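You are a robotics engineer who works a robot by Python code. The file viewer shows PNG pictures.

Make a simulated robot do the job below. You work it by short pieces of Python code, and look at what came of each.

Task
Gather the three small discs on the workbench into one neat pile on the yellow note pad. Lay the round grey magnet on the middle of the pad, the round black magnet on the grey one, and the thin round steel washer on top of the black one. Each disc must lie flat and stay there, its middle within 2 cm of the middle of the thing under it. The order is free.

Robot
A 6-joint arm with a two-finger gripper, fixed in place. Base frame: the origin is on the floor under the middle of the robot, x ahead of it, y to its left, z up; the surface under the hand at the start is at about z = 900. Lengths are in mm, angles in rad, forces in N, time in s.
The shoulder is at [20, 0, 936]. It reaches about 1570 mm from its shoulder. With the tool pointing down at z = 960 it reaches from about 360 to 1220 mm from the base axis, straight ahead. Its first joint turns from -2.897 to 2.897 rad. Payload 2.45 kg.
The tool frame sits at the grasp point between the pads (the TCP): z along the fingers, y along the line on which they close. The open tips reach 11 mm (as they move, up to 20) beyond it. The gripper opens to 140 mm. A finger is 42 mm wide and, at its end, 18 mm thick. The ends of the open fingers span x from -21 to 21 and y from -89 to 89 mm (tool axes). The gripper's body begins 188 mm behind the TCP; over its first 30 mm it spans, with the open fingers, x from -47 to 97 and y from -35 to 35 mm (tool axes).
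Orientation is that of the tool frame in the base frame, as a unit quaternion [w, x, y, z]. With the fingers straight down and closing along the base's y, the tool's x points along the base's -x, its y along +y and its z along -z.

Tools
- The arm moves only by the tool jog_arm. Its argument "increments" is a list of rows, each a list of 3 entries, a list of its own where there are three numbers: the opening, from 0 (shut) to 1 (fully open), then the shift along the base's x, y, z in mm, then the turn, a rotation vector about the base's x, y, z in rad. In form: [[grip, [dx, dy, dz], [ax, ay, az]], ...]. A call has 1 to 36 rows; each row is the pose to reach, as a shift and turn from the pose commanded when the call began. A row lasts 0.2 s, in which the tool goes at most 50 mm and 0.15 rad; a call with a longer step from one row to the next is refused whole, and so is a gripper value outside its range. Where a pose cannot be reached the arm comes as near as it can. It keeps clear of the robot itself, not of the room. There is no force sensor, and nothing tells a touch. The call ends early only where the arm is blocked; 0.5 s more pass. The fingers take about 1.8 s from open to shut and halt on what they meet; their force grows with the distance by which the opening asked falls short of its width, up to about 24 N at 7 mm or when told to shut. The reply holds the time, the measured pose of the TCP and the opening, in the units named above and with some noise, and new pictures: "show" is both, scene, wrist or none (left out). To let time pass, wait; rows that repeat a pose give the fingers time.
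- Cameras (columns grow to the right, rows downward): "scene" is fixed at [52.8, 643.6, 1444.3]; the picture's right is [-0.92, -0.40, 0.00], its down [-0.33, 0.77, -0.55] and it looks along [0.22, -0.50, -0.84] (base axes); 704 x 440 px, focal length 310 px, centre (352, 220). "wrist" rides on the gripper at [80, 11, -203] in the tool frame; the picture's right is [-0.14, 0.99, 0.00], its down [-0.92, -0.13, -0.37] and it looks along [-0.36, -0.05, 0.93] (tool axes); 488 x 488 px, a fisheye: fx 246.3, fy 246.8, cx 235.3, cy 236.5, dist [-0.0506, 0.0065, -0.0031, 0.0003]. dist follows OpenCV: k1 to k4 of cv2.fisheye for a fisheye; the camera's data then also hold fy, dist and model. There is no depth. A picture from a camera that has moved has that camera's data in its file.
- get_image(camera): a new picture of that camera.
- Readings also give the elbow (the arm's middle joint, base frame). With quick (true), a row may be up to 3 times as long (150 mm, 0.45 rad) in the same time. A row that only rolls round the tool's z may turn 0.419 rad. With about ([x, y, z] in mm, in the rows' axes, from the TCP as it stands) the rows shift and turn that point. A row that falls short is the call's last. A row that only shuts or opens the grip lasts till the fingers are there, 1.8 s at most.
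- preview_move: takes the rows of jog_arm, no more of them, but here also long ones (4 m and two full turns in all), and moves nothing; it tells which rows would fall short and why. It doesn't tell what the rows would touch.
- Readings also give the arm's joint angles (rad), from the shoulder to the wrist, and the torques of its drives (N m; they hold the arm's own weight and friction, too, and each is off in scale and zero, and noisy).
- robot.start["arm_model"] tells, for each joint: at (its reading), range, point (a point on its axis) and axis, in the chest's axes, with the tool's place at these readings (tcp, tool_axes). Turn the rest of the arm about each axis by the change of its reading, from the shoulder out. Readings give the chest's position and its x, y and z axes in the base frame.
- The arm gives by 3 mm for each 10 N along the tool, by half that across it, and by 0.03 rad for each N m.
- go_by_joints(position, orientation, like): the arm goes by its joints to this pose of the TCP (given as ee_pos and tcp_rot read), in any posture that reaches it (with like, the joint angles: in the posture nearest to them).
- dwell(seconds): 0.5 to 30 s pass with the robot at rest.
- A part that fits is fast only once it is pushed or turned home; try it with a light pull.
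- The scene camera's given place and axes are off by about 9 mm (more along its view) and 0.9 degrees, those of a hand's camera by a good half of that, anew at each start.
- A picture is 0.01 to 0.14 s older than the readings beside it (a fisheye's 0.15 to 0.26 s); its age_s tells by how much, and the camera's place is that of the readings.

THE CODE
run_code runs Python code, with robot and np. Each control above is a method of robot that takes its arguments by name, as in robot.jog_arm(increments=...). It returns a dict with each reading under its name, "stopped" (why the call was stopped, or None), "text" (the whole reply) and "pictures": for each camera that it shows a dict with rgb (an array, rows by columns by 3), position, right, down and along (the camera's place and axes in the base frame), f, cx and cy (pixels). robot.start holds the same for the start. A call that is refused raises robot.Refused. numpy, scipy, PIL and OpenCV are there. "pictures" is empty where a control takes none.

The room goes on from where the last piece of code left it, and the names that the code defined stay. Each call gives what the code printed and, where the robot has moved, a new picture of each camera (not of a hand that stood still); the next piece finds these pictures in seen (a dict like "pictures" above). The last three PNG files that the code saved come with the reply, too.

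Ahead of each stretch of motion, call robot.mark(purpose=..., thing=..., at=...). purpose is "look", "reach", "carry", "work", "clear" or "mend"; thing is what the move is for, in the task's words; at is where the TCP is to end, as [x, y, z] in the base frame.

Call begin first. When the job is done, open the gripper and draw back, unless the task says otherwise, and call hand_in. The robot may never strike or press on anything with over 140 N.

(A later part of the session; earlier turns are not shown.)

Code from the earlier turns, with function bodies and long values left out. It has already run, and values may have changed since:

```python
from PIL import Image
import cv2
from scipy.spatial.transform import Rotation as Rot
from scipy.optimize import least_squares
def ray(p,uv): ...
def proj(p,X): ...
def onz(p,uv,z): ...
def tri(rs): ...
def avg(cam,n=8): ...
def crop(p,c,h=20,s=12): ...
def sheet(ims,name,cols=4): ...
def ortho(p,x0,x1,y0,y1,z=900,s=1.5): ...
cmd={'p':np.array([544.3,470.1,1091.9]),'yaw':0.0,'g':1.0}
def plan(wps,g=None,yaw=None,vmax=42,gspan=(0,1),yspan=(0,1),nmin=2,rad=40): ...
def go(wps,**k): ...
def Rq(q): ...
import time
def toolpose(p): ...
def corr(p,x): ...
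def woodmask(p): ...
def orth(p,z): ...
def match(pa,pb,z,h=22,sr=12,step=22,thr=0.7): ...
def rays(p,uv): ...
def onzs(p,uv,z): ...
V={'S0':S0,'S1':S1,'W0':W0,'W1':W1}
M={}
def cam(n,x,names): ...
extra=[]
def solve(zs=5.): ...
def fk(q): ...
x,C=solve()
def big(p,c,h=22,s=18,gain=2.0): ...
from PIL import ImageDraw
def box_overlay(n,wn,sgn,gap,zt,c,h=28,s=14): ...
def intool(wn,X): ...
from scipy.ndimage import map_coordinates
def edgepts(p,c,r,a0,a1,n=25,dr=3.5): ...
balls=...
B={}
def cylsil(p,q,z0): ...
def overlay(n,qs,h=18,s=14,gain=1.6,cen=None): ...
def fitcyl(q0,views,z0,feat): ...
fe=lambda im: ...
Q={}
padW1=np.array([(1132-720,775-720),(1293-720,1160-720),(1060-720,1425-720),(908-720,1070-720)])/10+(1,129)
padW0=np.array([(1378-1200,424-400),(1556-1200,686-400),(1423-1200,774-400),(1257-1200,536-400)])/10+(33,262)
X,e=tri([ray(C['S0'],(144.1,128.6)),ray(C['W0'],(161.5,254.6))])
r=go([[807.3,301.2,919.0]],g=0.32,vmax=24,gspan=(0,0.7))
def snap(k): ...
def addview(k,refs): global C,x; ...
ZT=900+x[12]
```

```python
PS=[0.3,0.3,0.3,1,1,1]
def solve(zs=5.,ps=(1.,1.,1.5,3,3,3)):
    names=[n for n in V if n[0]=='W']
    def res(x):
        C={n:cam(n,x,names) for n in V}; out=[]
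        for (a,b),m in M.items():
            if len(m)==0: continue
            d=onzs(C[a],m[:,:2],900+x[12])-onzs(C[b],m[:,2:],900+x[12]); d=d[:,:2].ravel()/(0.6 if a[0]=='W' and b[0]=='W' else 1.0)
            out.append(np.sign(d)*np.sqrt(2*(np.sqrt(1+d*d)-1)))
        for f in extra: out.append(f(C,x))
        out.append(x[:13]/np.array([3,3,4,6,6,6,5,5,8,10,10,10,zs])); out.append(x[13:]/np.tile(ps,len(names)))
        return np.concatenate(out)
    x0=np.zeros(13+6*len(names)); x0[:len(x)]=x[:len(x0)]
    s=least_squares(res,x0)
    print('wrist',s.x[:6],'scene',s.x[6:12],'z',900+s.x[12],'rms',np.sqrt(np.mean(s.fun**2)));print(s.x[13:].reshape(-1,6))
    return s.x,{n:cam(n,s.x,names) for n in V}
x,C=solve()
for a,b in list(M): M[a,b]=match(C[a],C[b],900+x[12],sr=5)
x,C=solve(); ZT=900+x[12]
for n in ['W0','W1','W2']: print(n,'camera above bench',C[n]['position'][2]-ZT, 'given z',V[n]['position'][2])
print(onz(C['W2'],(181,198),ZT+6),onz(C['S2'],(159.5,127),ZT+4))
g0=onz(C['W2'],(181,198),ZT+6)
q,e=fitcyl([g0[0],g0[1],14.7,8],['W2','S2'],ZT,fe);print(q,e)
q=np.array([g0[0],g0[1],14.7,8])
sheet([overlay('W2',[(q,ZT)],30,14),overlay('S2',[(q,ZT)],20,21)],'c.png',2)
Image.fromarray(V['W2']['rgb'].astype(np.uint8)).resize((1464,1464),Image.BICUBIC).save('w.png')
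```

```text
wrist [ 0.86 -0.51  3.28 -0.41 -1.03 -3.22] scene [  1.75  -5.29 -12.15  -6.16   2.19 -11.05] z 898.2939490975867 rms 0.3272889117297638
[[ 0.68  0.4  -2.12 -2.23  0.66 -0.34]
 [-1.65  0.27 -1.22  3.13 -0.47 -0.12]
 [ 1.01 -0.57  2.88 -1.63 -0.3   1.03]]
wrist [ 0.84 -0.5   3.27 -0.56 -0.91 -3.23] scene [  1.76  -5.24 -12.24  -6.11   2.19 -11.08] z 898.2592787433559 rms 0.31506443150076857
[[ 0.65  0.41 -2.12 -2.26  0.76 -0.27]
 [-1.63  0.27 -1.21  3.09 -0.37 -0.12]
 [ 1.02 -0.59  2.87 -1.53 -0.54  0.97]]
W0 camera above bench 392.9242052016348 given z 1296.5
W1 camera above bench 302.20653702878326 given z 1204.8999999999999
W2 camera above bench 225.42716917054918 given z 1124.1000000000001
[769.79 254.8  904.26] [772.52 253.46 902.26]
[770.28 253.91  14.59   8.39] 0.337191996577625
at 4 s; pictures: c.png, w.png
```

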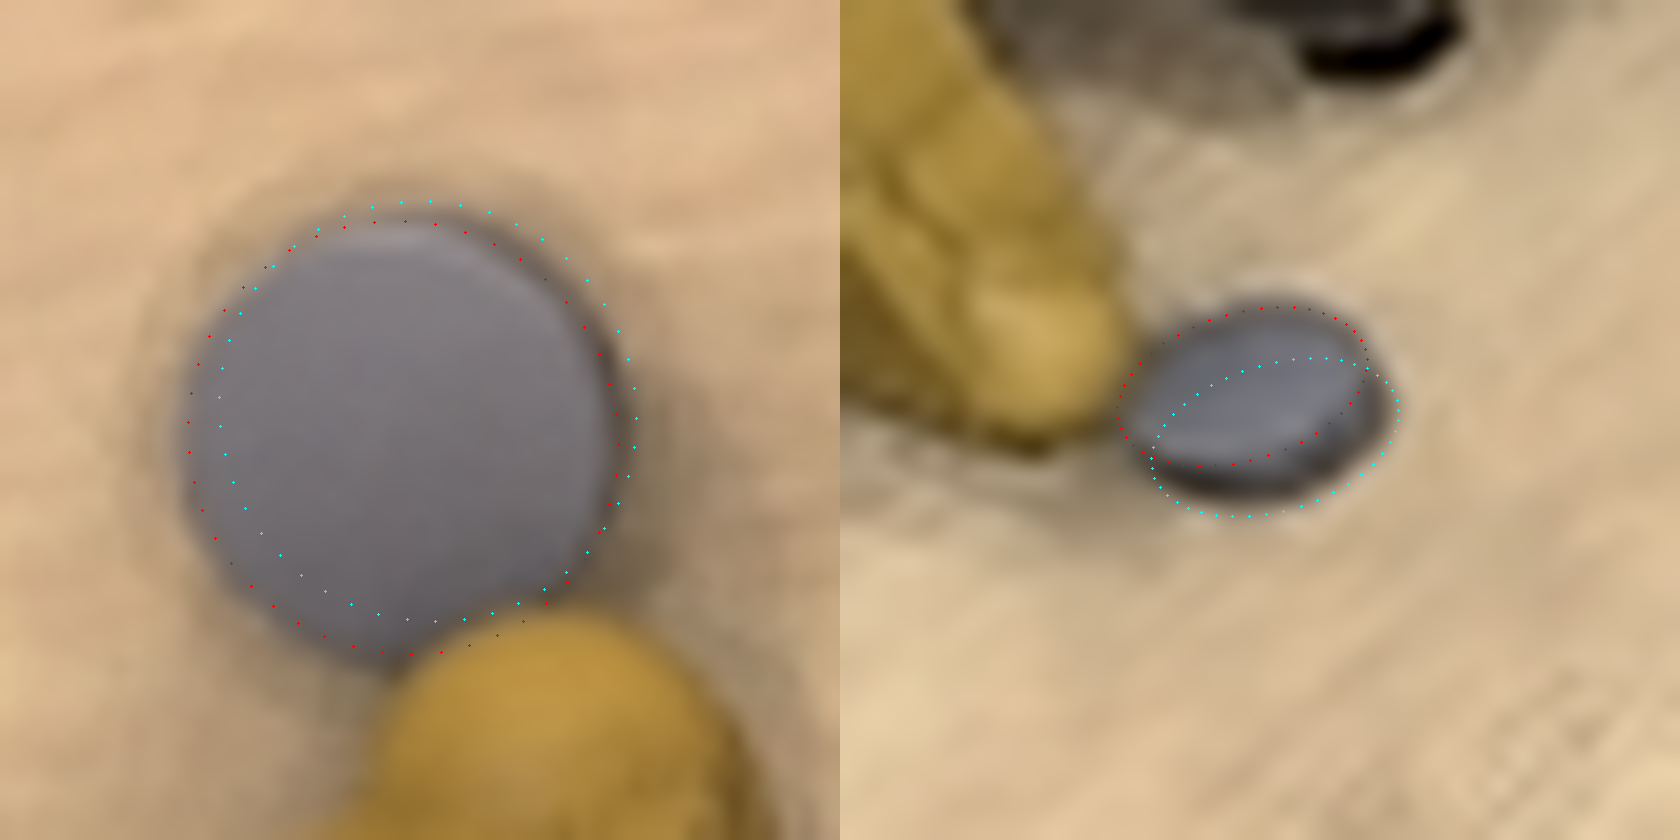

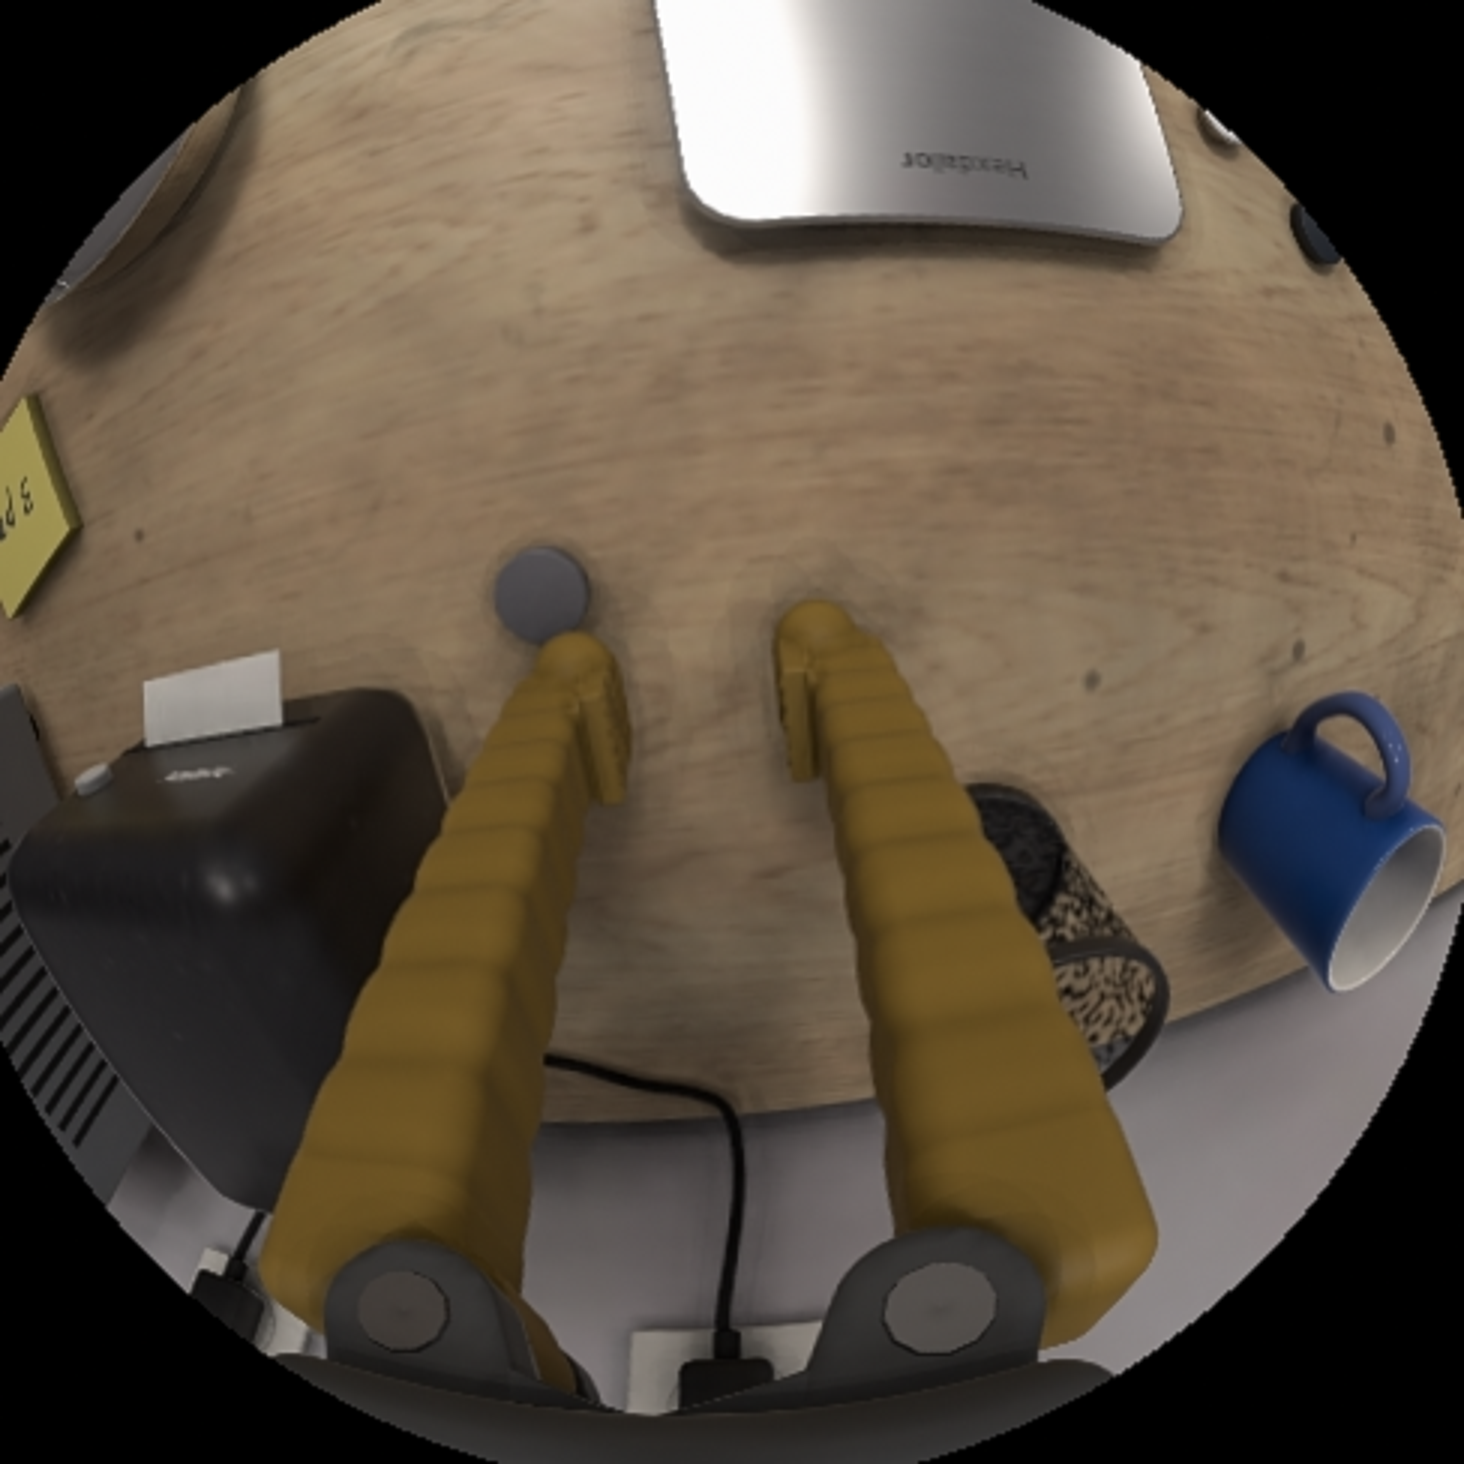

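```python
print(fk(r['joint angles'])[0])
def fitball(L):
    E=[(n,edgepts(V[n],c,r,a0,a1)) for n,c,r,a0,a1 in L]
    X0_,_=tri([ray(C[n],c) for n,c,*_ in L])
    def res(q):
        o=[]
        for n,e in E:
            d=rays(C[n],e); d/=np.linalg.norm(d,axis=1)[:,None]
            o.append(np.linalg.norm(np.cross(q[:3]-C[n]['position'],d),axis=1)-13)
        return np.concatenate(o)
    s=least_squares(res,X0_,loss='soft_l1',f_scale=.3); return s.x,np.std(s.fun)
balls[('W2','R')]=[('S2',(107+(1150-840)/14,100+595/14),5.3,-30,100),('W2',(174+685/7,172+290/7),13,205,335)]
balls[('W2','L')]=[('S2',(107+(1435-840)/14,100+350/14),4.7,40,110),('W2',(174+125/7,172+360/7),12.7,190,320)]
for (w,sd),L in balls.items():
    X,e=fitball(L); print(w,sd,X,'tip over bench',X[2]-13-ZT,'tool',intool(w,X),'cam-ball dz',C[w]['position'][2]-X[2],e)
# lens freedom
names=[n for n in V if n[0]=='W']
def cam2(n,y):
    q=cam(n,y[:-6],names); e=y[-6:]
    if n[0]=='W':
        q['f']=q['f']+e[0];q['fy']=q['fy']+e[0];q['cx']=q['cx']+e[1];q['cy']=q['cy']+e[2];q['dist']=q['dist']+np.array([e[3]/100,e[4]/100,0,0])
    else: q['f']=q['f']+e[5]
    return q
def res(y):
    Cc={n:cam2(n,y) for n in V}; out=[]
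    for (a,b),m in M.items():
        d=onzs(Cc[a],m[:,:2],900+y[12])-onzs(Cc[b],m[:,2:],900+y[12]); d=d[:,:2].ravel()/(0.6 if a[0]=='W' and b[0]=='W' else 1.0)
        out.append(np.sign(d)*np.sqrt(2*(np.sqrt(1+d*d)-1)))
    out.append(y[:13]/np.array([3,3,4,6,6,6,5,5,8,10,10,10,5])); out.append(y[13:-6]/np.tile([1,1,1.5,3,3,3],len(names))); out.append(y[-6:]/np.array([3,2,2,1,.5,3]))
    return np.concatenate(out)
s=least_squares(res,np.r_[x,np.zeros(6)]); print(s.x[:13],s.x[13:-6].reshape(-1,6),s.x[-6:],np.sqrt(np.mean(s.fun**2)))
for n in names: print(n,cam2(n,s.x)['position'][2]-900-s.x[12])
```

```text
[808.02 301.24 919.6 ]
W0 L [ 529.69  386.21 1093.31] tip over bench 182.05397976641916 tool [ 13.21 -83.17  -0.11] cam-ball dz 197.87022543521562 0.2292234924278629
W0 R [ 529.4   551.55 1093.73] tip over bench 182.47236542614633 tool [13.5  82.15 -0.54] cam-ball dz 197.45183977548845 0.2507797982026085
W1 L [783.5  256.82 993.82] tip over bench 82.55715648688783 tool [ 15.69 -40.34   7.48] cam-ball dz 206.64938054189543 0.5848169532894638
W1 R [783.19 336.8  994.5 ] tip over bench 83.23958918912274 tool [15.89 39.65  6.9 ] cam-ball dz 205.96694783966052 0.18657398892418411
W2 R [794.48 335.65 910.46] tip over bench -0.8003045607117656 tool [11.94 35.11 10.21] cam-ball dz 213.22747373126094 0.359977998849637
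W2 L [795.29 261.48 909.45] tip over bench -1.809451284387137 tool [ 11.25 -39.06  11.25] cam-ball dz 214.23662045493631 0.676125605797603
[  0.48  -0.61   2.59  -5.11   2.14  -0.91   0.65  -4.64 -11.99  -5.13
   0.04  -9.86  -2.23] [[ 0.55  0.25 -1.72 -1.92  0.1   0.81]
 [-1.82  0.31 -1.25  3.49 -0.74 -0.73]
 [ 1.28 -0.5   2.59 -1.45 -0.8   0.28]] [ 1.9   0.63  0.46 -0.57  0.13  1.75] 0.30400602254463294
W0 394.35646966896616
W1 303.22382467415287
W2 226.19841151074002
at 4 s; pictures: none, as the robot has not moved
```

```python
def sph(n,X,r):
    p=C[n]; d=X-p['position']; d/=np.linalg.norm(d); a=np.cross(d,[0,0,1]);a/=np.linalg.norm(a);b=np.cross(d,a)
    t=np.linspace(0,2*np.pi,40,endpoint=False)[:,None]
    return proj(p,X+r*(np.cos(t)*a+np.sin(t)*b))
ims=[]
for k,gap,zb in [(0,140,197.7),(1,53.3,206.3),(2,45.4,206.4)]:
    w='W%d'%k; n='S%d'%k
    for sd in 'LR':
        _,c,r_,a0,a1=balls[w,sd][1]; e=edgepts(V[w],c,r_,a0,a1); d=rays(C[w],e); d/=np.linalg.norm(d,axis=1)[:,None]
        z=C[w]['position'][2]-zb
        s=least_squares(lambda q:np.linalg.norm(np.cross(np.r_[q,z]-C[w]['position'],d),axis=1)-13,onz(C[w],c,z)[:2]); X=np.r_[s.x,z]
        print(w,sd,X,intool(w,X))
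        im,o=big(V[n],proj(C[n],X),13,20,1.7); dd=ImageDraw.Draw(im)
        for u in (sph(n,X,13)-o)*20: dd.ellipse([u[0]-1.5,u[1]-1.5,u[0]+1.5,u[1]+1.5],fill=(255,0,0))
        ims.append(im)
sheet([ims[i] for i in (0,2,4,1,3,5)],'c.png',3)
```

```text
W0 L [ 529.65  386.34 1093.48] [ 13.26 -83.05  -0.28]
W0 R [ 529.52  551.82 1093.48] [13.38 82.42 -0.29]
W1 L [783.42 256.8  994.17] [ 15.78 -40.36   7.13]
W1 R [783.27 336.85 994.17] [15.8  39.7   7.23]
W2 L [793.37 263.06 917.29] [ 13.19 -37.47   3.41]
W2 R [793.08 335.35 917.29] [13.35 34.81  3.39]
at 4 s; pictures: c.png
```

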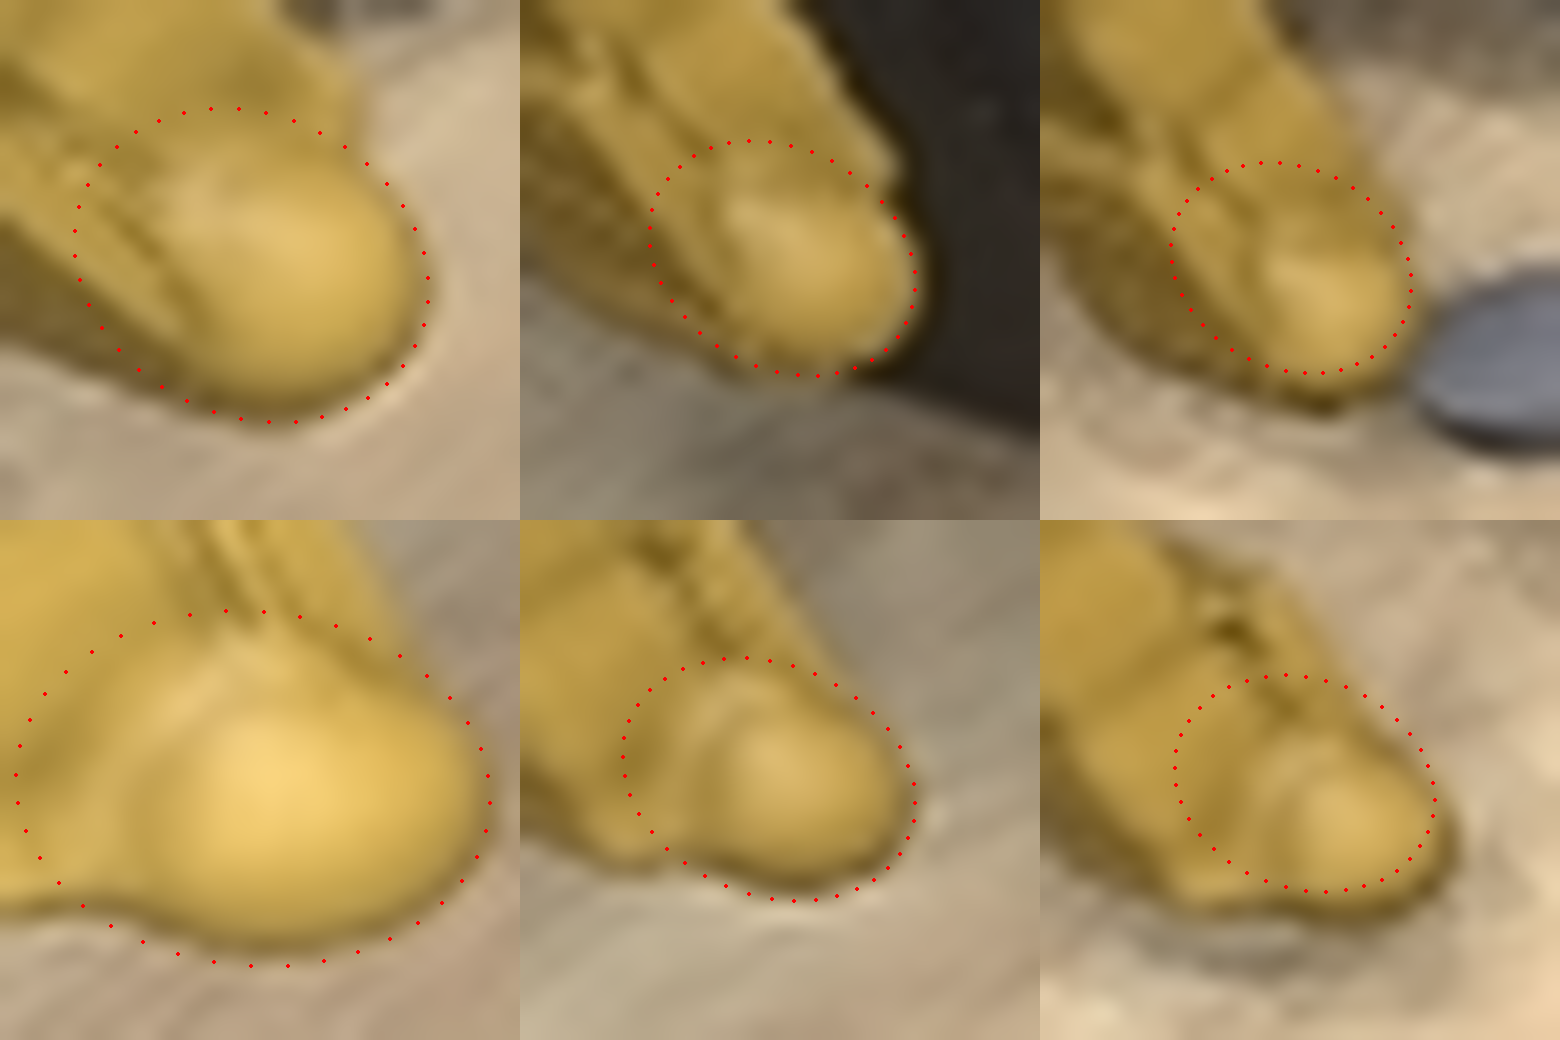

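```python
Wn=avg('wrist',4)
print(Wn['position'],V['W2']['position'],Wn['age_s'],np.abs(Wn['rgb']-V['W2']['rgb']).mean())
m=match(corr(Wn,x),corr(V['W2'],x),ZT,sr=6); print(len(m),np.abs(m[:,:2]-m[:,2:]).mean(0))
print(robot.get_image(camera='wrist')['taken'])
import matplotlib; matplotlib.use('Agg'); import matplotlib.pyplot as plt
fig,ax=plt.subplots(2,4,figsize=(20,10))
for a_,((a,b),m) in zip(ax.ravel(),M.items()):
    A=onzs(C[a],m[:,:2],ZT);Bq=onzs(C[b],m[:,2:],ZT)
    a_.quiver(-A[:,1],A[:,0],-(Bq-A)[:,1]*20,(Bq-A)[:,0]*20,angles='xy',scale_units='xy',scale=1); a_.set_title(a+b); a_.set_aspect('equal')
plt.tight_layout();plt.savefig('c.png',dpi=80)
```

```text
[ 726.5  311.6 1124.1] [ 726.5  311.6 1124.1] 0.191 3.3564574141882413
178 [0.02 0.01]

Traceback (most recent call last):
  File "code14", line 6, in <module>
    import matplotlib; matplotlib.use('Agg'); import matplotlib.pyplot as plt
    ^^^^^^^^^^^^^^^^^
ModuleNotFoundError: No module named 'matplotlib'
at 4 s; pictures: none, as the robot has not moved
```

```python
def quiv(C_,z,sc=15):
    ims=[]
    for (a,b),m in M.items():
        A=onzs(C_[a],m[:,:2],z);Bq=onzs(C_[b],m[:,2:],z)
        im=Image.new('RGB',(780,440),'white');d=ImageDraw.Draw(im); d.text((5,5),a+b,fill='black')
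        for p,q in zip(A,Bq):
            u=np.array([(860-p[1]),(1020-p[0])])*0.7; v=u-np.array([q[1]-p[1],q[0]-p[0]])*sc*0.7
            d.ellipse([u[0]-1.5,u[1]-1.5,u[0]+1.5,u[1]+1.5],fill='red'); d.line([tuple(u),tuple(v)],fill='blue')
        ims.append(im)
    return ims
sheet(quiv(C,ZT),'c.png',2)
xa,Ca=solve(ps=(.02,.02,.02,.05,.05,.05))
sheet(quiv(Ca,900+xa[12]),'d.png',2)
```

```text
wrist [-2.18  4.49 15.94  9.3  -1.3  -6.02] scene [  2.28  -7.82  -5.97 -10.1    3.34 -16.26] z 885.2369497177981 rms 1.2398732273300384
[[-0.02  0.01  0.02 -0.08 -0.04 -0.04]
 [-0.17  0.06 -0.13  0.04  0.07  0.06]
 [ 0.19 -0.06  0.12  0.04 -0.03 -0.02]]
at 4 s; pictures: c.png, d.png
```

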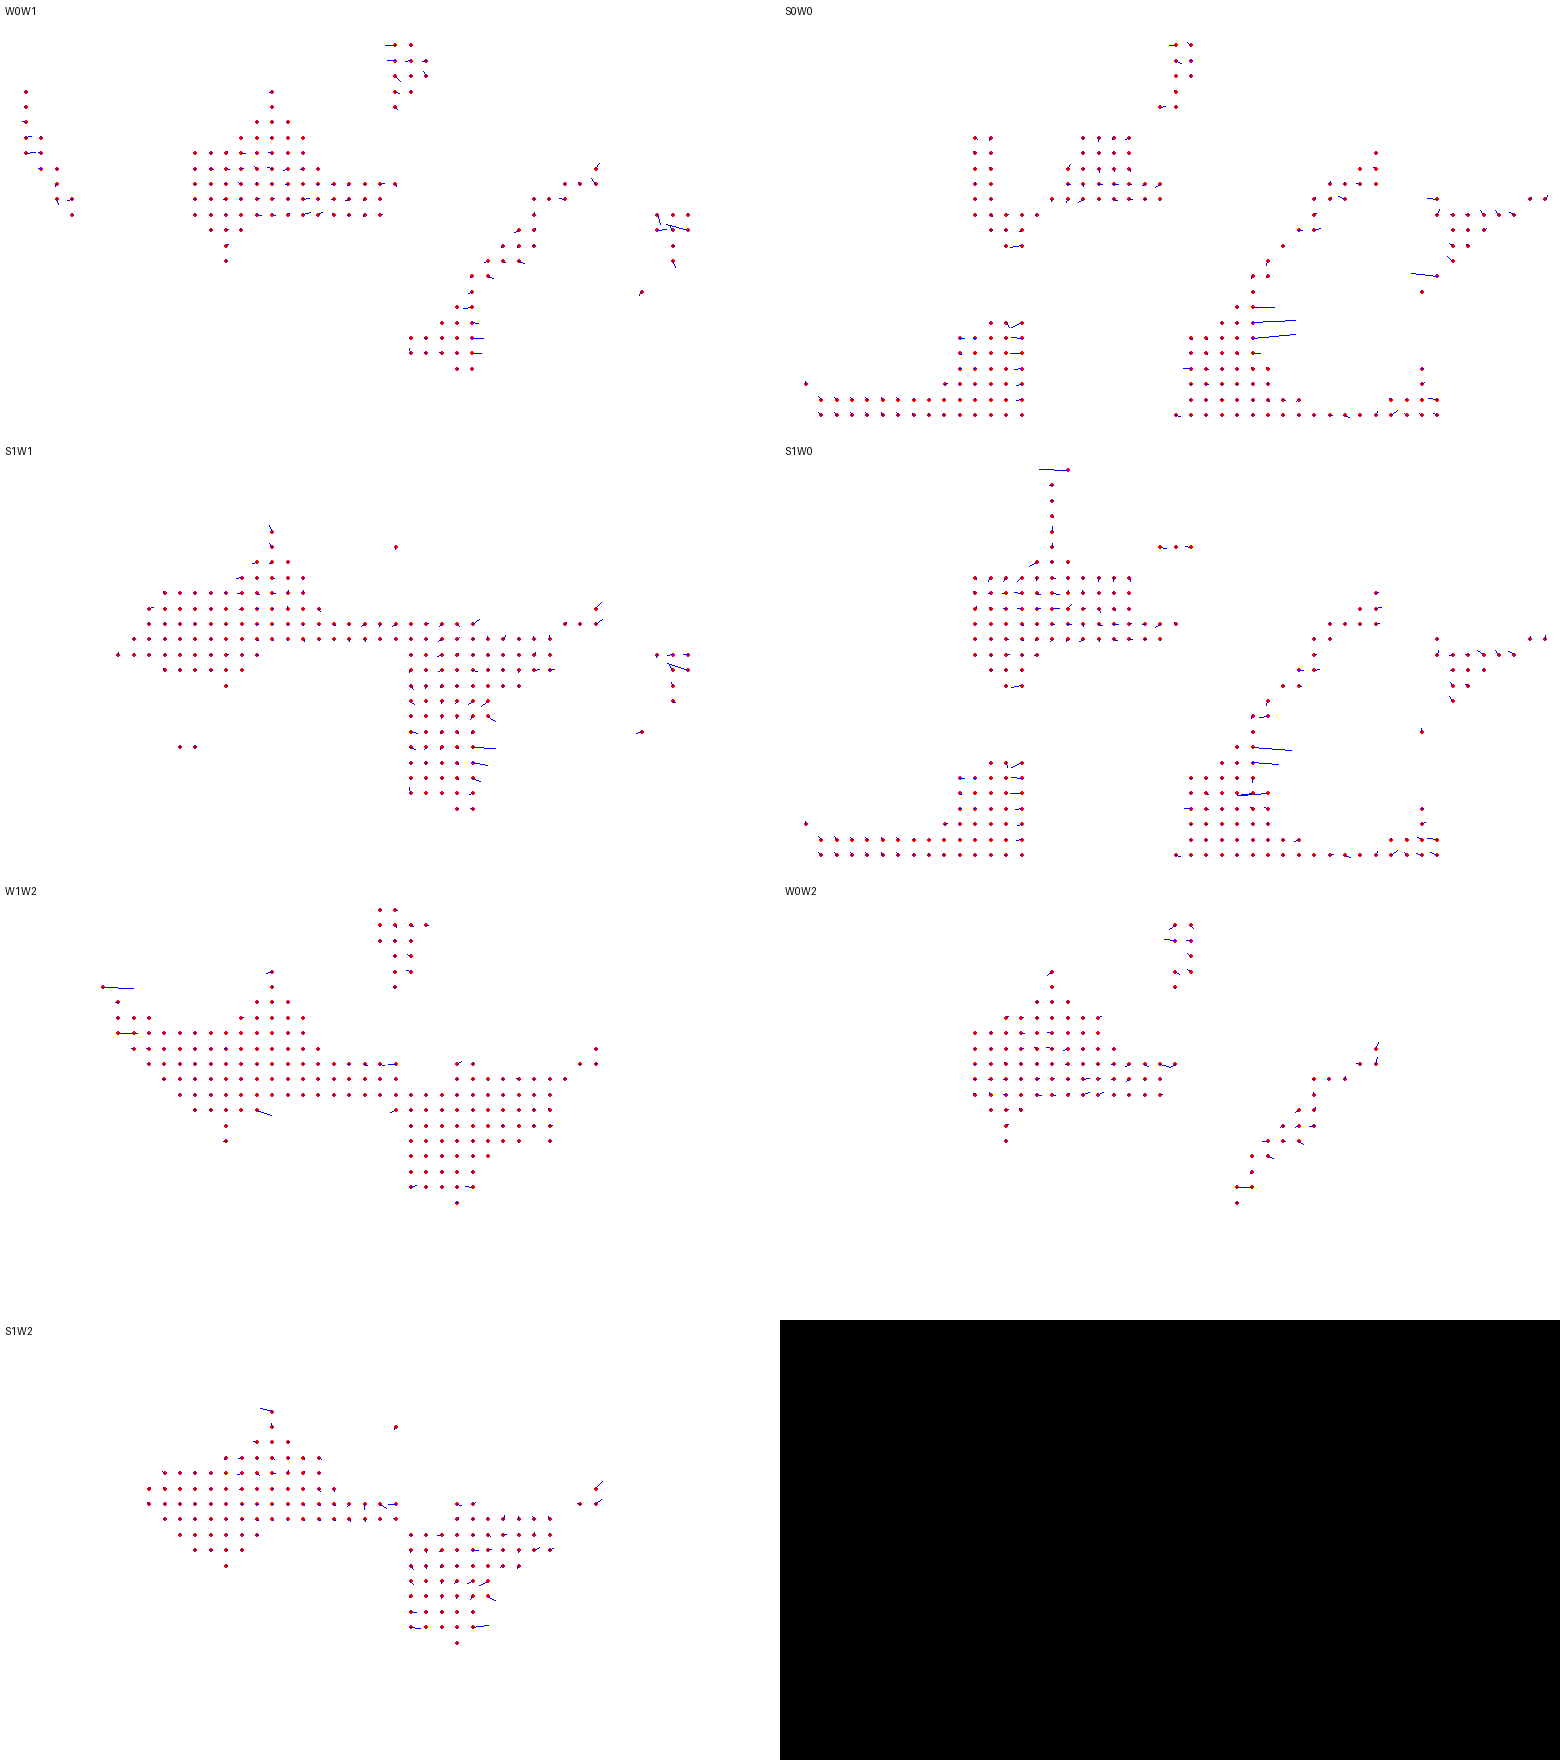

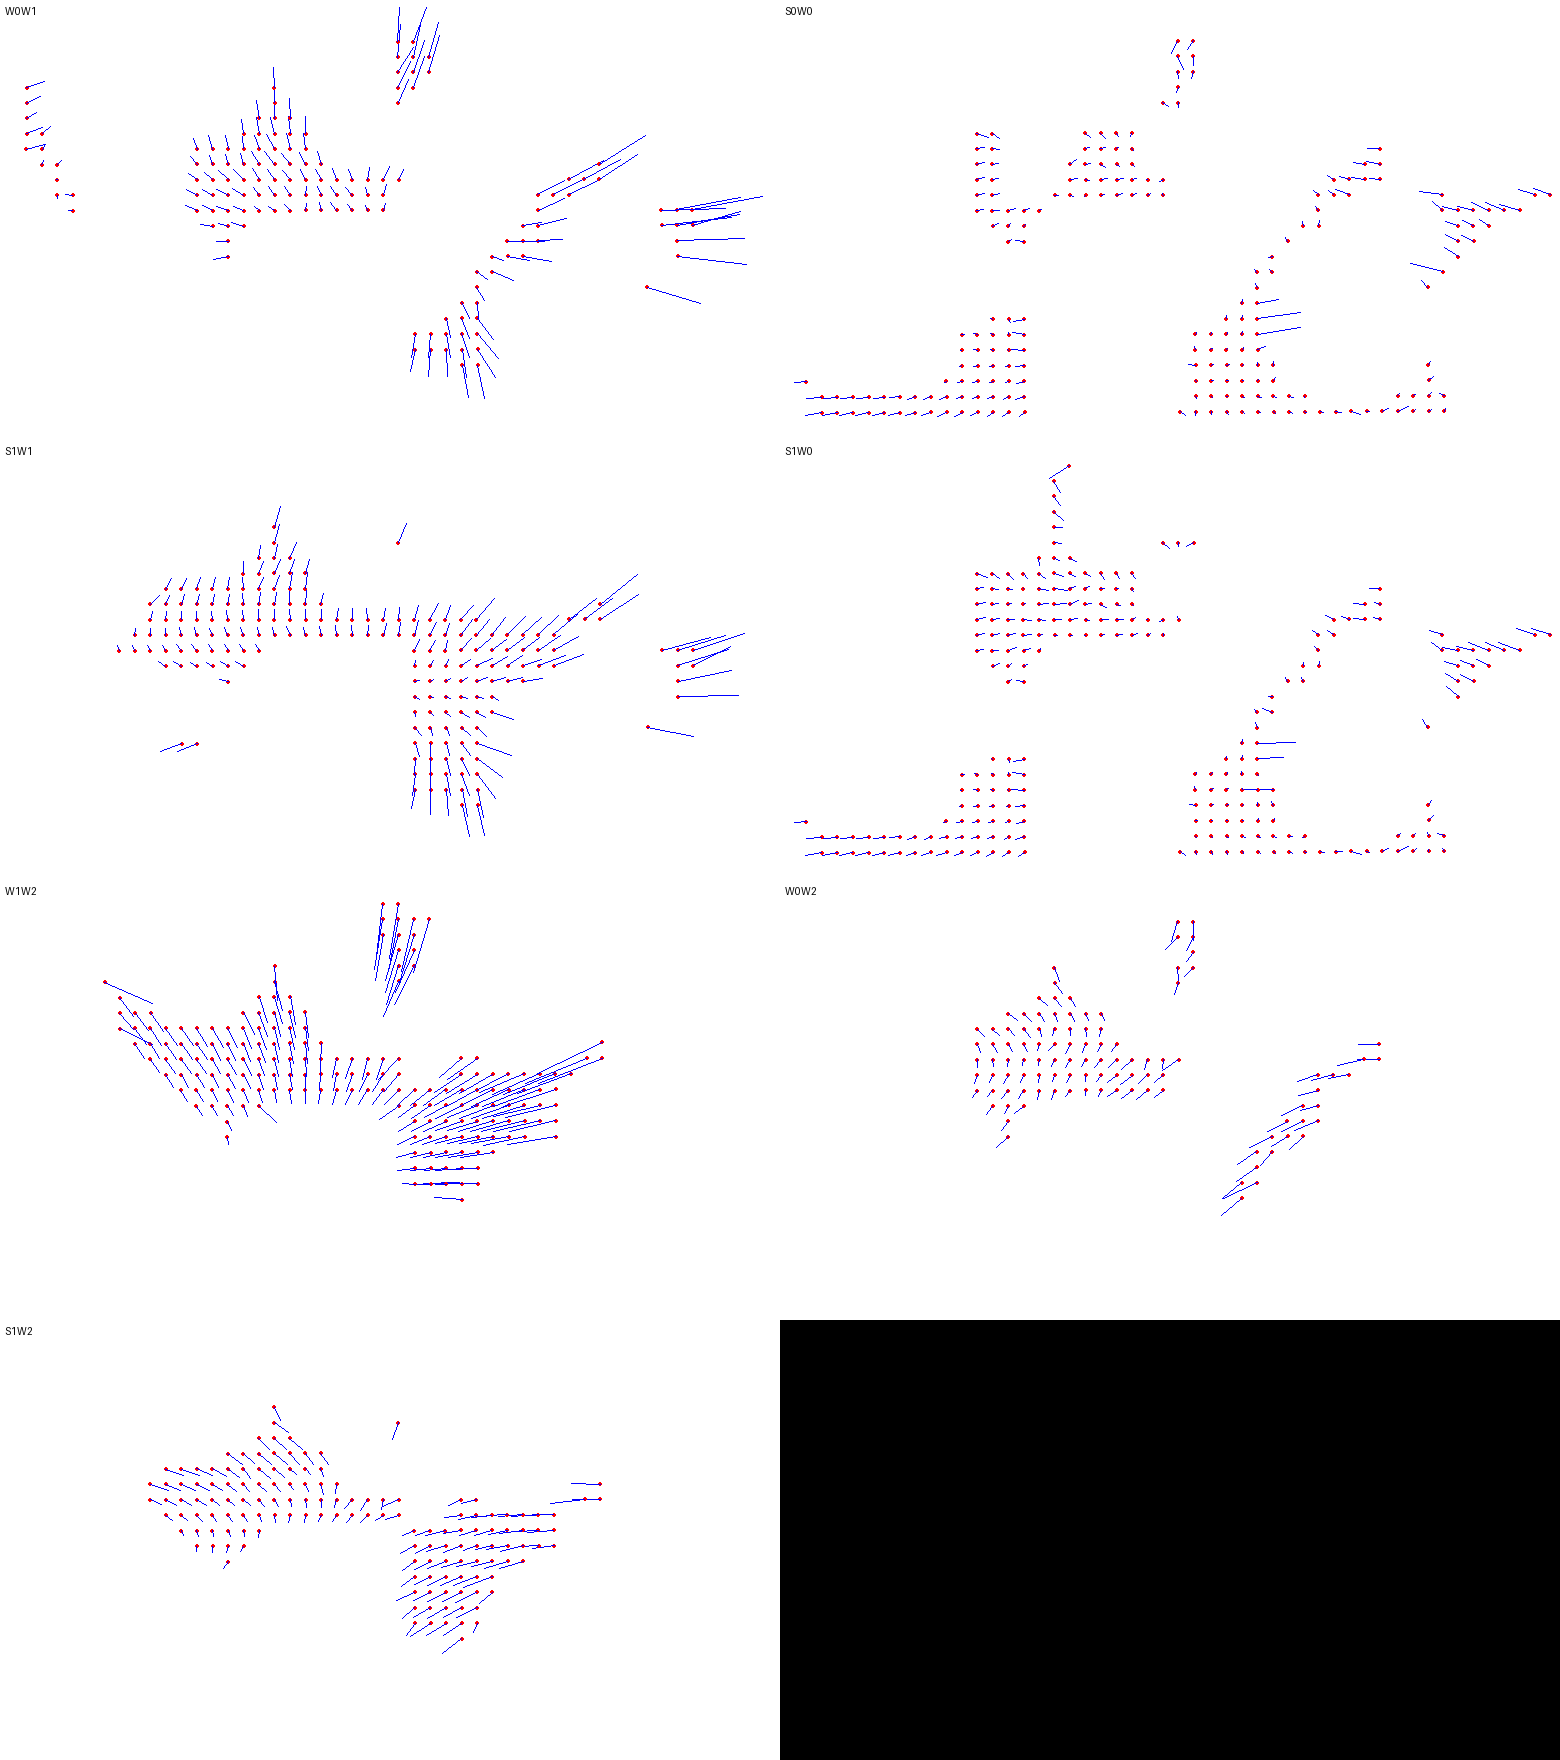

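```python
def resect(p,ref,z,init=None):
    # pose of picture p from wood-grain matches against calibrated view ref
    c0=corr(p,x) if init is None else {**init,'rgb':p['rgb']}
    m=match(ref,c0,z,sr=6); X=onzs(ref,m[:,:2],z); tp,_=toolpose(p); base=corr(p,x)
    def mk(e):
        q=dict(base); R=Rot.from_rotvec(e[3:]/1000).as_matrix(); q['position']=tp+e[:3]+R@(base['position']-tp)
        for a in ['right','down','along']: q[a]=R@base[a]
        return q
    s=least_squares(lambda e:(proj(mk(e),X)-m[:,2:]).ravel(),np.zeros(6),loss='soft_l1',f_scale=.3)
    return s.x,len(m),mk(s.x)
for i in range(8):
    rr=robot.get_image(camera='wrist'); p=dict(rr['pictures']['wrist']); p['rgb']=p['rgb'].astype(float)
    print(p['age_s'],p['position'],resect(p,C['W1'],ZT,C['W2'])[:2],p['rgb'].mean())
```

```text
0.191 [ 726.5  311.6 1124.1] (array([ 1.03, -0.55,  2.86, -1.79, -0.47,  0.97]), 180) 81.9370842851384
0.191 [ 726.5  311.6 1124.1] (array([ 1.03, -0.55,  2.86, -1.78, -0.53,  0.93]), 178) 75.24987962465288
0.191 [ 726.5  311.6 1124.1] (array([ 1.02, -0.55,  2.87, -1.8 , -0.61,  0.88]), 178) 75.32689605168862
0.191 [ 726.5  311.6 1124.1] (array([ 1.03, -0.54,  2.86, -1.85, -0.5 ,  0.97]), 179) 83.93630884394877
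0.191 [ 726.5  311.6 1124.1] (array([ 1.02, -0.56,  2.86, -1.78, -0.52,  0.94]), 179) 79.48804084923408
0.191 [ 726.5  311.6 1124.1] (array([ 1.02, -0.57,  2.85, -1.73, -0.49,  0.92]), 179) 81.81402288811252
0.191 [ 726.5  311.6 1124.1] (array([ 1.03, -0.55,  2.87, -1.8 , -0.43,  0.99]), 179) 77.85589111349995
0.191 [ 726.5  311.6 1124.1] (array([ 1.04, -0.56,  2.85, -1.78, -0.34,  0.93]), 178) 77.91007121741467
at 4 s; pictures: none, as the robot has not moved
```

```python
for k,(a,b) in {'paperL':((392/3,614/3),(279/3,650/3)),'paperLb':((395/3,671/3),(282/3,725/3)),'paperR':((262/3,642/3),(144/3,682/3))}.items():
    print(k,tri([ray(C['W1'],a),ray(C['W2'],b)]))
def draw3(n,polys,s=3,box=None):
    im=Image.fromarray(np.clip(V[n]['rgb']*1.6,0,255).astype(np.uint8)); o=np.zeros(2)
    if box: im=im.crop(box); o=np.array(box[:2])
    im=im.resize((im.size[0]*s,im.size[1]*s),Image.BICUBIC); d=ImageDraw.Draw(im)
    for P,col in polys:
        P=np.array(P,float); P=np.concatenate([np.linspace(P[i],P[i+1],12) for i in range(len(P)-1)])
        d.line([tuple(u) for u in (proj(C[n],P)-o)*s],fill=col,width=1)
    return im
def boxp(x0,x1,y0,y1,z0,z1,col):
    r=lambda z:[(x0,y0,z),(x1,y0,z),(x1,y1,z),(x0,y1,z),(x0,y0,z)]
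    return [(r(z0),col),(r(z1),col)]+[([a,b],col) for a,b in zip(r(z0),r(z1))]
bx=boxp(795,945,85,195,ZT+6,1010,'red')
sheet([draw3('W2',bx,4,(0,190,200,410)),draw3('S0',bx,6,(80,15,215,140))],'c.png',2)
```

```text
paperL (array([763.04, 183.7 , 948.28]), [np.float64(0.05590454924295727), np.float64(0.05590454924276902)])
paperLb (array([782.59, 183.76, 957.67]), [np.float64(0.1110912787498296), np.float64(0.1110912787496369)])
paperR (array([763.91, 115.03, 943.92]), [np.float64(0.21676465663938774), np.float64(0.21676465663926475)])
at 4 s; pictures: c.png
```

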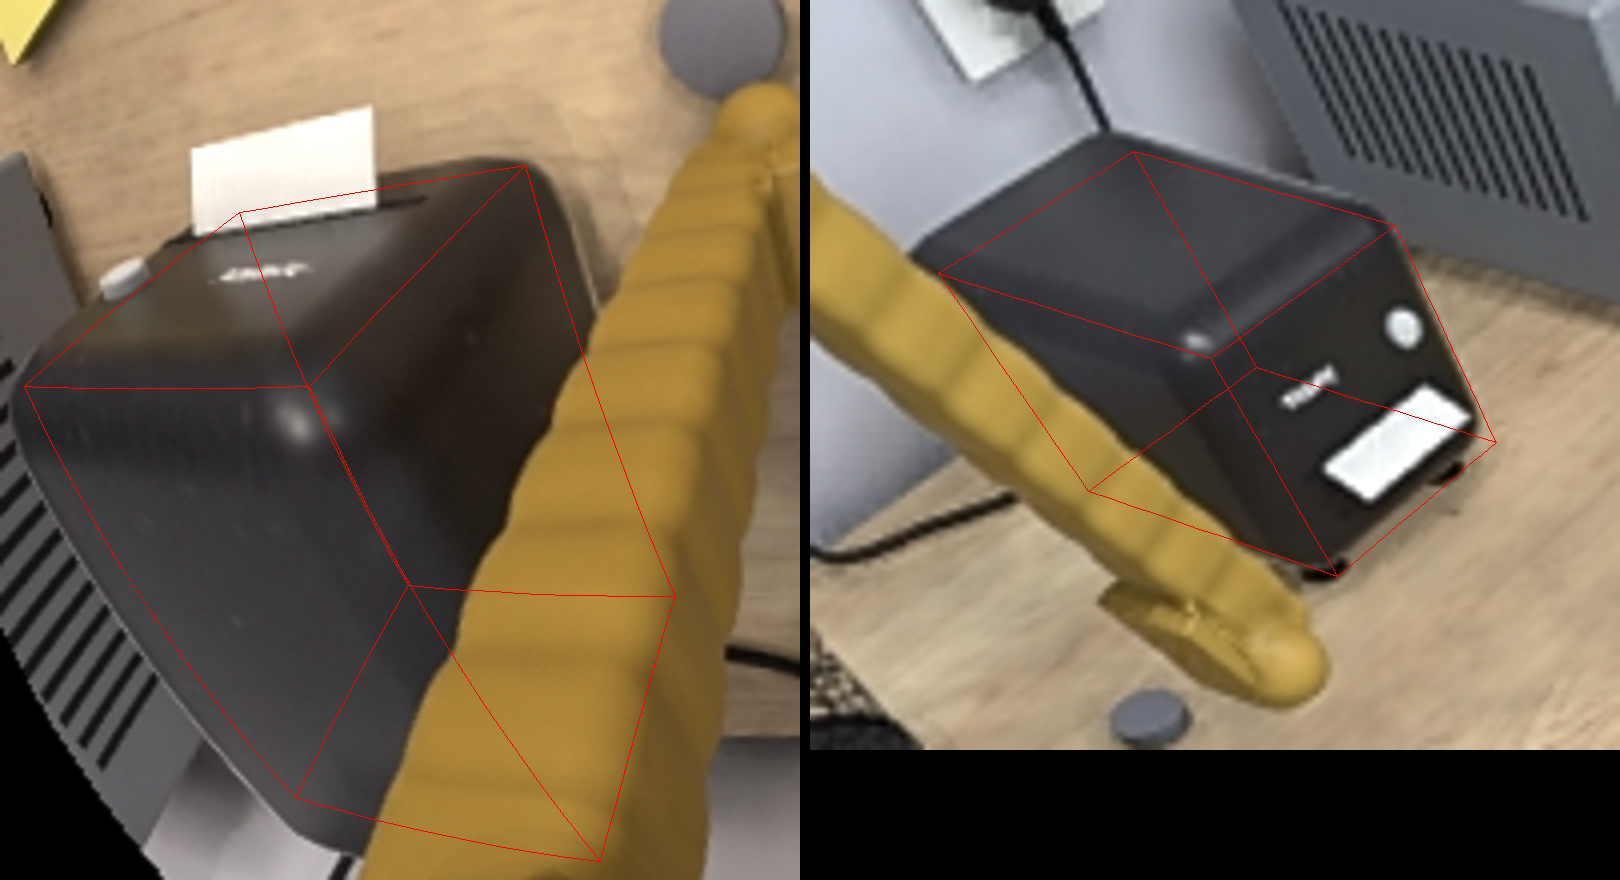

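```python
def plan(wps,g=None,yaw=None,vmax=42,gspan=(0,1),yspan=(0,1),nmin=3,rad=40):
    P=[cmd['p']]+[np.array(w,float) for w in wps]
    pts=[P[0]]
    rads=np.broadcast_to(rad,(max(len(P)-2,1),))
    for i in range(1,len(P)-1):
        a,b,c=P[i-1],P[i],P[i+1]
        r1=min(rads[i-1],0.6*np.linalg.norm(b-a) if i==1 else 0.5*np.linalg.norm(b-a));r2=min(rads[i-1],0.5*np.linalg.norm(c-b))
        s=b+(a-b)/np.linalg.norm(a-b)*r1;e=b+(c-b)/np.linalg.norm(c-b)*r2
        for t in np.linspace(0,1,15): pts.append((1-t)**2*s+2*t*(1-t)*b+t*t*e)
    pts.append(P[-1]); pts=np.array(pts)
    L=np.r_[0,np.cumsum(np.linalg.norm(np.diff(pts,axis=0),axis=1))]
    g=cmd['g'] if g is None else g; yaw=cmd['yaw'] if yaw is None else yaw
    n=nmin
    while True:
        v=np.minimum(1,np.minimum((np.arange(1,n+1)/3)**1.3,(np.arange(n,0,-1)/4.5)**2)); u=np.cumsum(v)/v.sum()
        fy=np.clip((u-yspan[0])/(yspan[1]-yspan[0]),0,1)
        if (v/v.sum()*L[-1]).max()<=vmax and np.abs(np.diff(np.r_[0,fy])*(yaw-cmd['yaw'])).max()<0.14: break
        n+=1
    rows=[]
    for i,x_ in enumerate(u):
        q=np.array([np.interp(x_*L[-1],L,pts[:,k]) for k in range(3)])
        f=np.clip(((i+1)/n-gspan[0])/(gspan[1]-gspan[0]),0,1)
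        rows.append([float(cmd['g']+(g-cmd['g'])*f),[float(t) for t in q-cmd['p']],[0.,0.,float((yaw-cmd['yaw'])*fy[i])]])
    return rows,P[-1],g,yaw
def snap(k):
    V['W%d'%k]=avg('wrist',6);V['S%d'%k]=avg('scene',6)
    tp,R=toolpose(V['W%d'%k]); print('tool',tp,Rot.from_matrix(Rot.from_rotvec([0,0,-cmd['yaw']]).as_matrix()@R@np.diag([-1,1,-1])).as_rotvec()*1000)
kw=dict(yaw=np.radians(-40),vmax=22,yspan=(0.08,0.72),rad=12)
wps=[[803,300,943],[769.8,254.4,945],[769.8,254.4,921]]
rows,*_=plan(wps,**kw)
for r_ in rows: print(cmd['p']+r_[1],round(np.degrees(r_[2][2])))
print(robot.preview_move(increments=rows)['text'])
robot.mark(purpose='mend',thing='round grey magnet',at=[770,254,921])
r=go(wps,**kw); time.sleep(0.3); snap(3); addview(3,['W1','W2','S1'])
ZT=900+x[12]; print('cam over bench',C['W3']['position'][2]-ZT)
sheet([big(V['W3'],(234,232),60,7,1.5)[0],big(V['S3'],(155,125),30,14,1.7)[0]],'c.png',2)
```

```text
[806.81 301.06 921.74] 0
[805.6  300.73 928.48] -1
[802.41 298.43 939.2 ] -9
[795.9  290.24 943.43] -16
[789.07 280.86 943.84] -24
[782.24 271.48 944.25] -31
[775.41 262.1  944.5 ] -39
[770.23 255.   938.13] -40
[769.8  254.4  929.03] -40
[769.8  254.4  923.87] -40
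[769.8  254.4  921.57] -40
[769.8 254.4 921. ] -40
every row is in reach
12 rows; cmd [769.8 254.4 921. ] stopped None
t: 6.3
ee_pos: [771.4, 254.2, 920.7]
tcp_rot: [-0.001, 0.34, 0.94, 0.001]
finger_gap: 45.4
joint angles: [-0.325, 0.431, 0.0, 1.826, 0.003, 0.887, 1.018]
joint torques: [-0.96, -59.58, 3.37, -15.53, 0.08, -0.33, 0.0]
elbow: [338.6, 107.7, 1553.7]
joints allow a turn about the tool's z of: [1.92, -4.014]
chest position: [0.5, 0.4, 935.1]
chest axes: [[1.0, 0.0, -0.0001], [0.0, 1.0, -0.0001], [0.0001, 0.0001, 1.0]]
tool [770.25 253.11 920.55] [-0.85  4.51  3.1 ]
W1 W3 141
W2 W3 116
S1 W3 133
wrist [ 1.13 -0.22  3.63 -1.05 -0.76 -3.58] scene [  0.92  -5.64 -11.69  -6.33   2.03 -11.27] z 898.4381586727575 rms 0.330591427549355
[[ 0.8   0.3  -2.13 -2.09  1.29 -0.55]
 [-1.71  0.38 -1.15  3.15  0.2  -0.48]
 [ 0.92 -0.47  3.01 -1.47  0.01  0.57]
 [-0.01 -0.12 -0.21 -1.37 -1.08  1.13]]
cam over bench 221.9504228966457
at 6 s; pictures: scene, wrist, c.png
```

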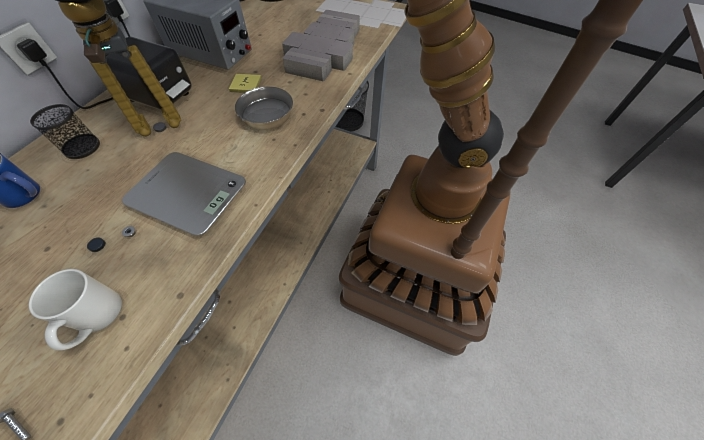

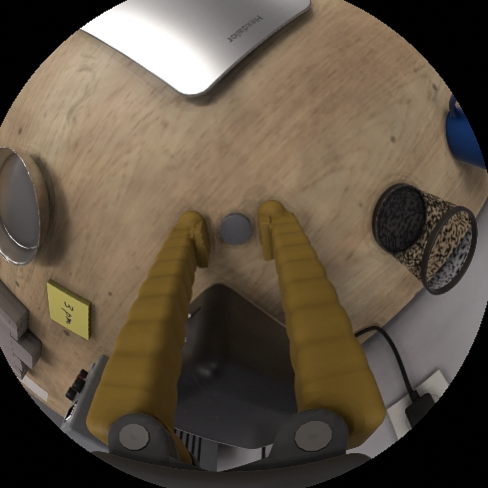

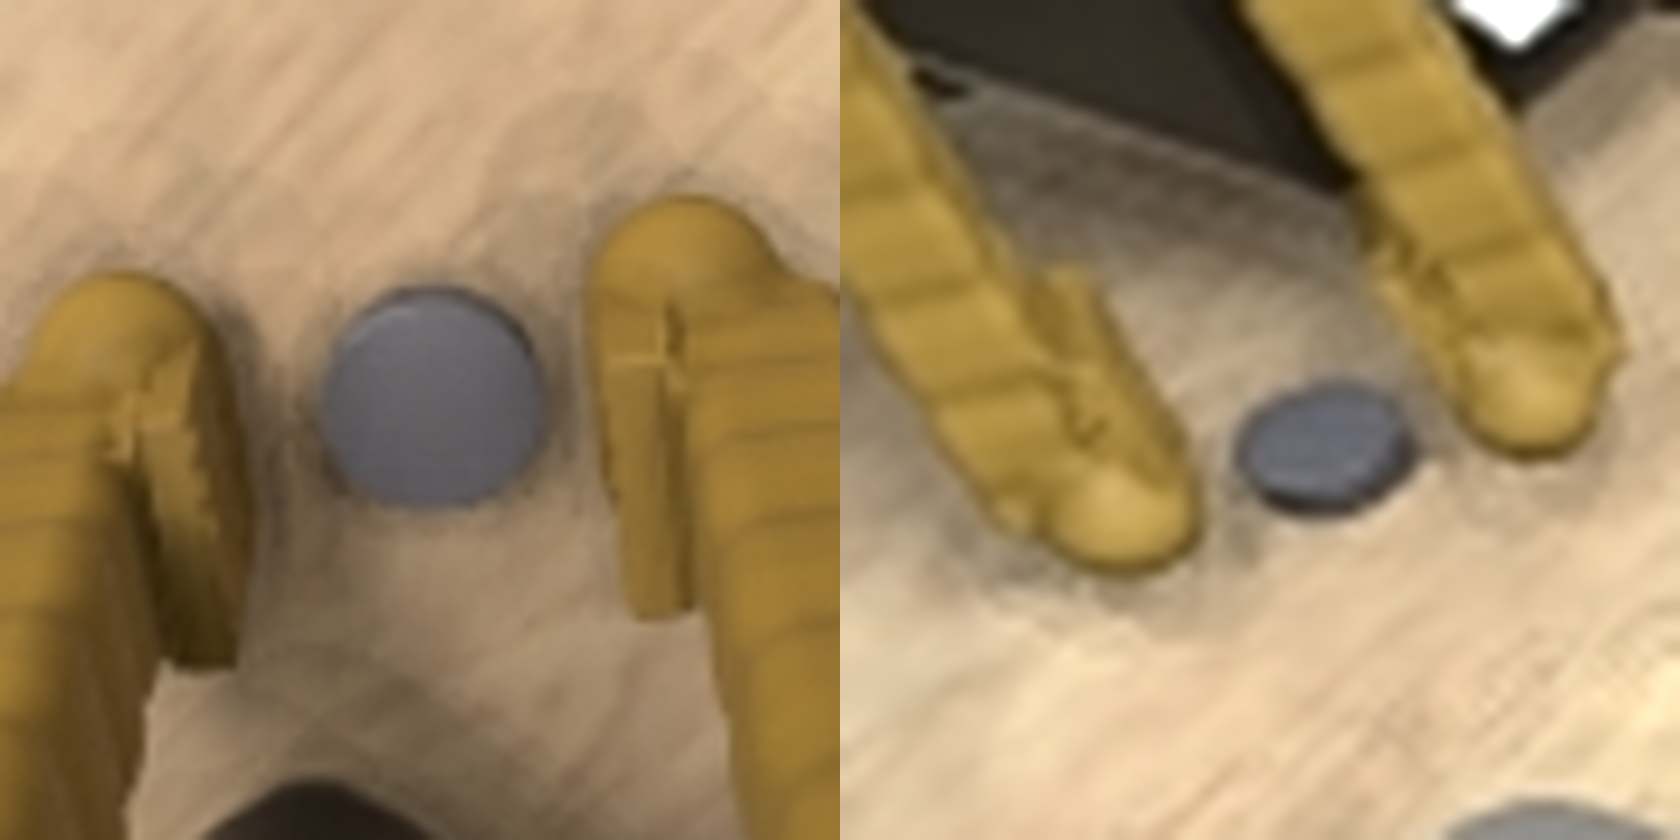

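```python
balls[('W3','R')]=[('S3',(125+(1125-840)/14,95+500/14),5.3,-20,110),('W3',(174+685/7,172+290/7),13,205,335)]
balls[('W3','L')]=[('S3',(125+(1530-840)/14,95+395/14),4.8,20,150),('W3',(174+125/7,172+360/7),12.7,190,320)]
for (w,sd),L in balls.items():
    X,e=fitball(L); print(w,sd,X,'tip over bench %.2f'%(X[2]-13-ZT),'tool',intool(w,X),'cam-ball dz %.2f'%(C[w]['position'][2]-X[2]),round(e,2))
q,e=fitcyl([770.3,254,14.7,8],['W3','S3','W2'],ZT,fe);print(q,e,intool('W3',np.r_[q[:2],ZT]))
sheet([overlay('W3',[(q,ZT)],30,14),overlay('S3',[(q,ZT)],20,21)],'c.png',2)
```

```text
W0 L [ 530.33  386.42 1093.31] tip over bench 181.88 tool [ 12.58 -82.97  -0.11] cam-ball dz 197.68 0.23
W0 R [ 530.01  551.59 1093.77] tip over bench 182.33 tool [12.88 82.19 -0.58] cam-ball dz 197.22 0.26
W1 L [783.89 257.23 993.91] tip over bench 82.47 tool [ 15.3  -39.93   7.39] cam-ball dz 206.44 0.58
W1 R [783.57 337.12 994.59] tip over bench 83.15 tool [15.5  39.97  6.8 ] cam-ball dz 205.75 0.19
W2 R [794.85 335.99 910.62] tip over bench -0.82 tool [11.57 35.45 10.05] cam-ball dz 213.01 0.36
W2 L [795.66 261.9  909.61] tip over bench -1.82 tool [ 10.88 -38.63  11.08] cam-ball dz 214.02 0.67
W3 R [782.36 288.77 912.76] tip over bench 1.32 tool [13.49 35.14  7.82] cam-ball dz 207.63 0.56
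W3 L [736.56 233.74 913.08] tip over bench 1.64 tool [ 13.44 -36.44   7.56] cam-ball dz 207.31 0.26
[770.7  254.47  14.66   8.44] 0.31839164758189975 [ 0.43  1.35 22.11]
at 6 s; pictures: c.png
```

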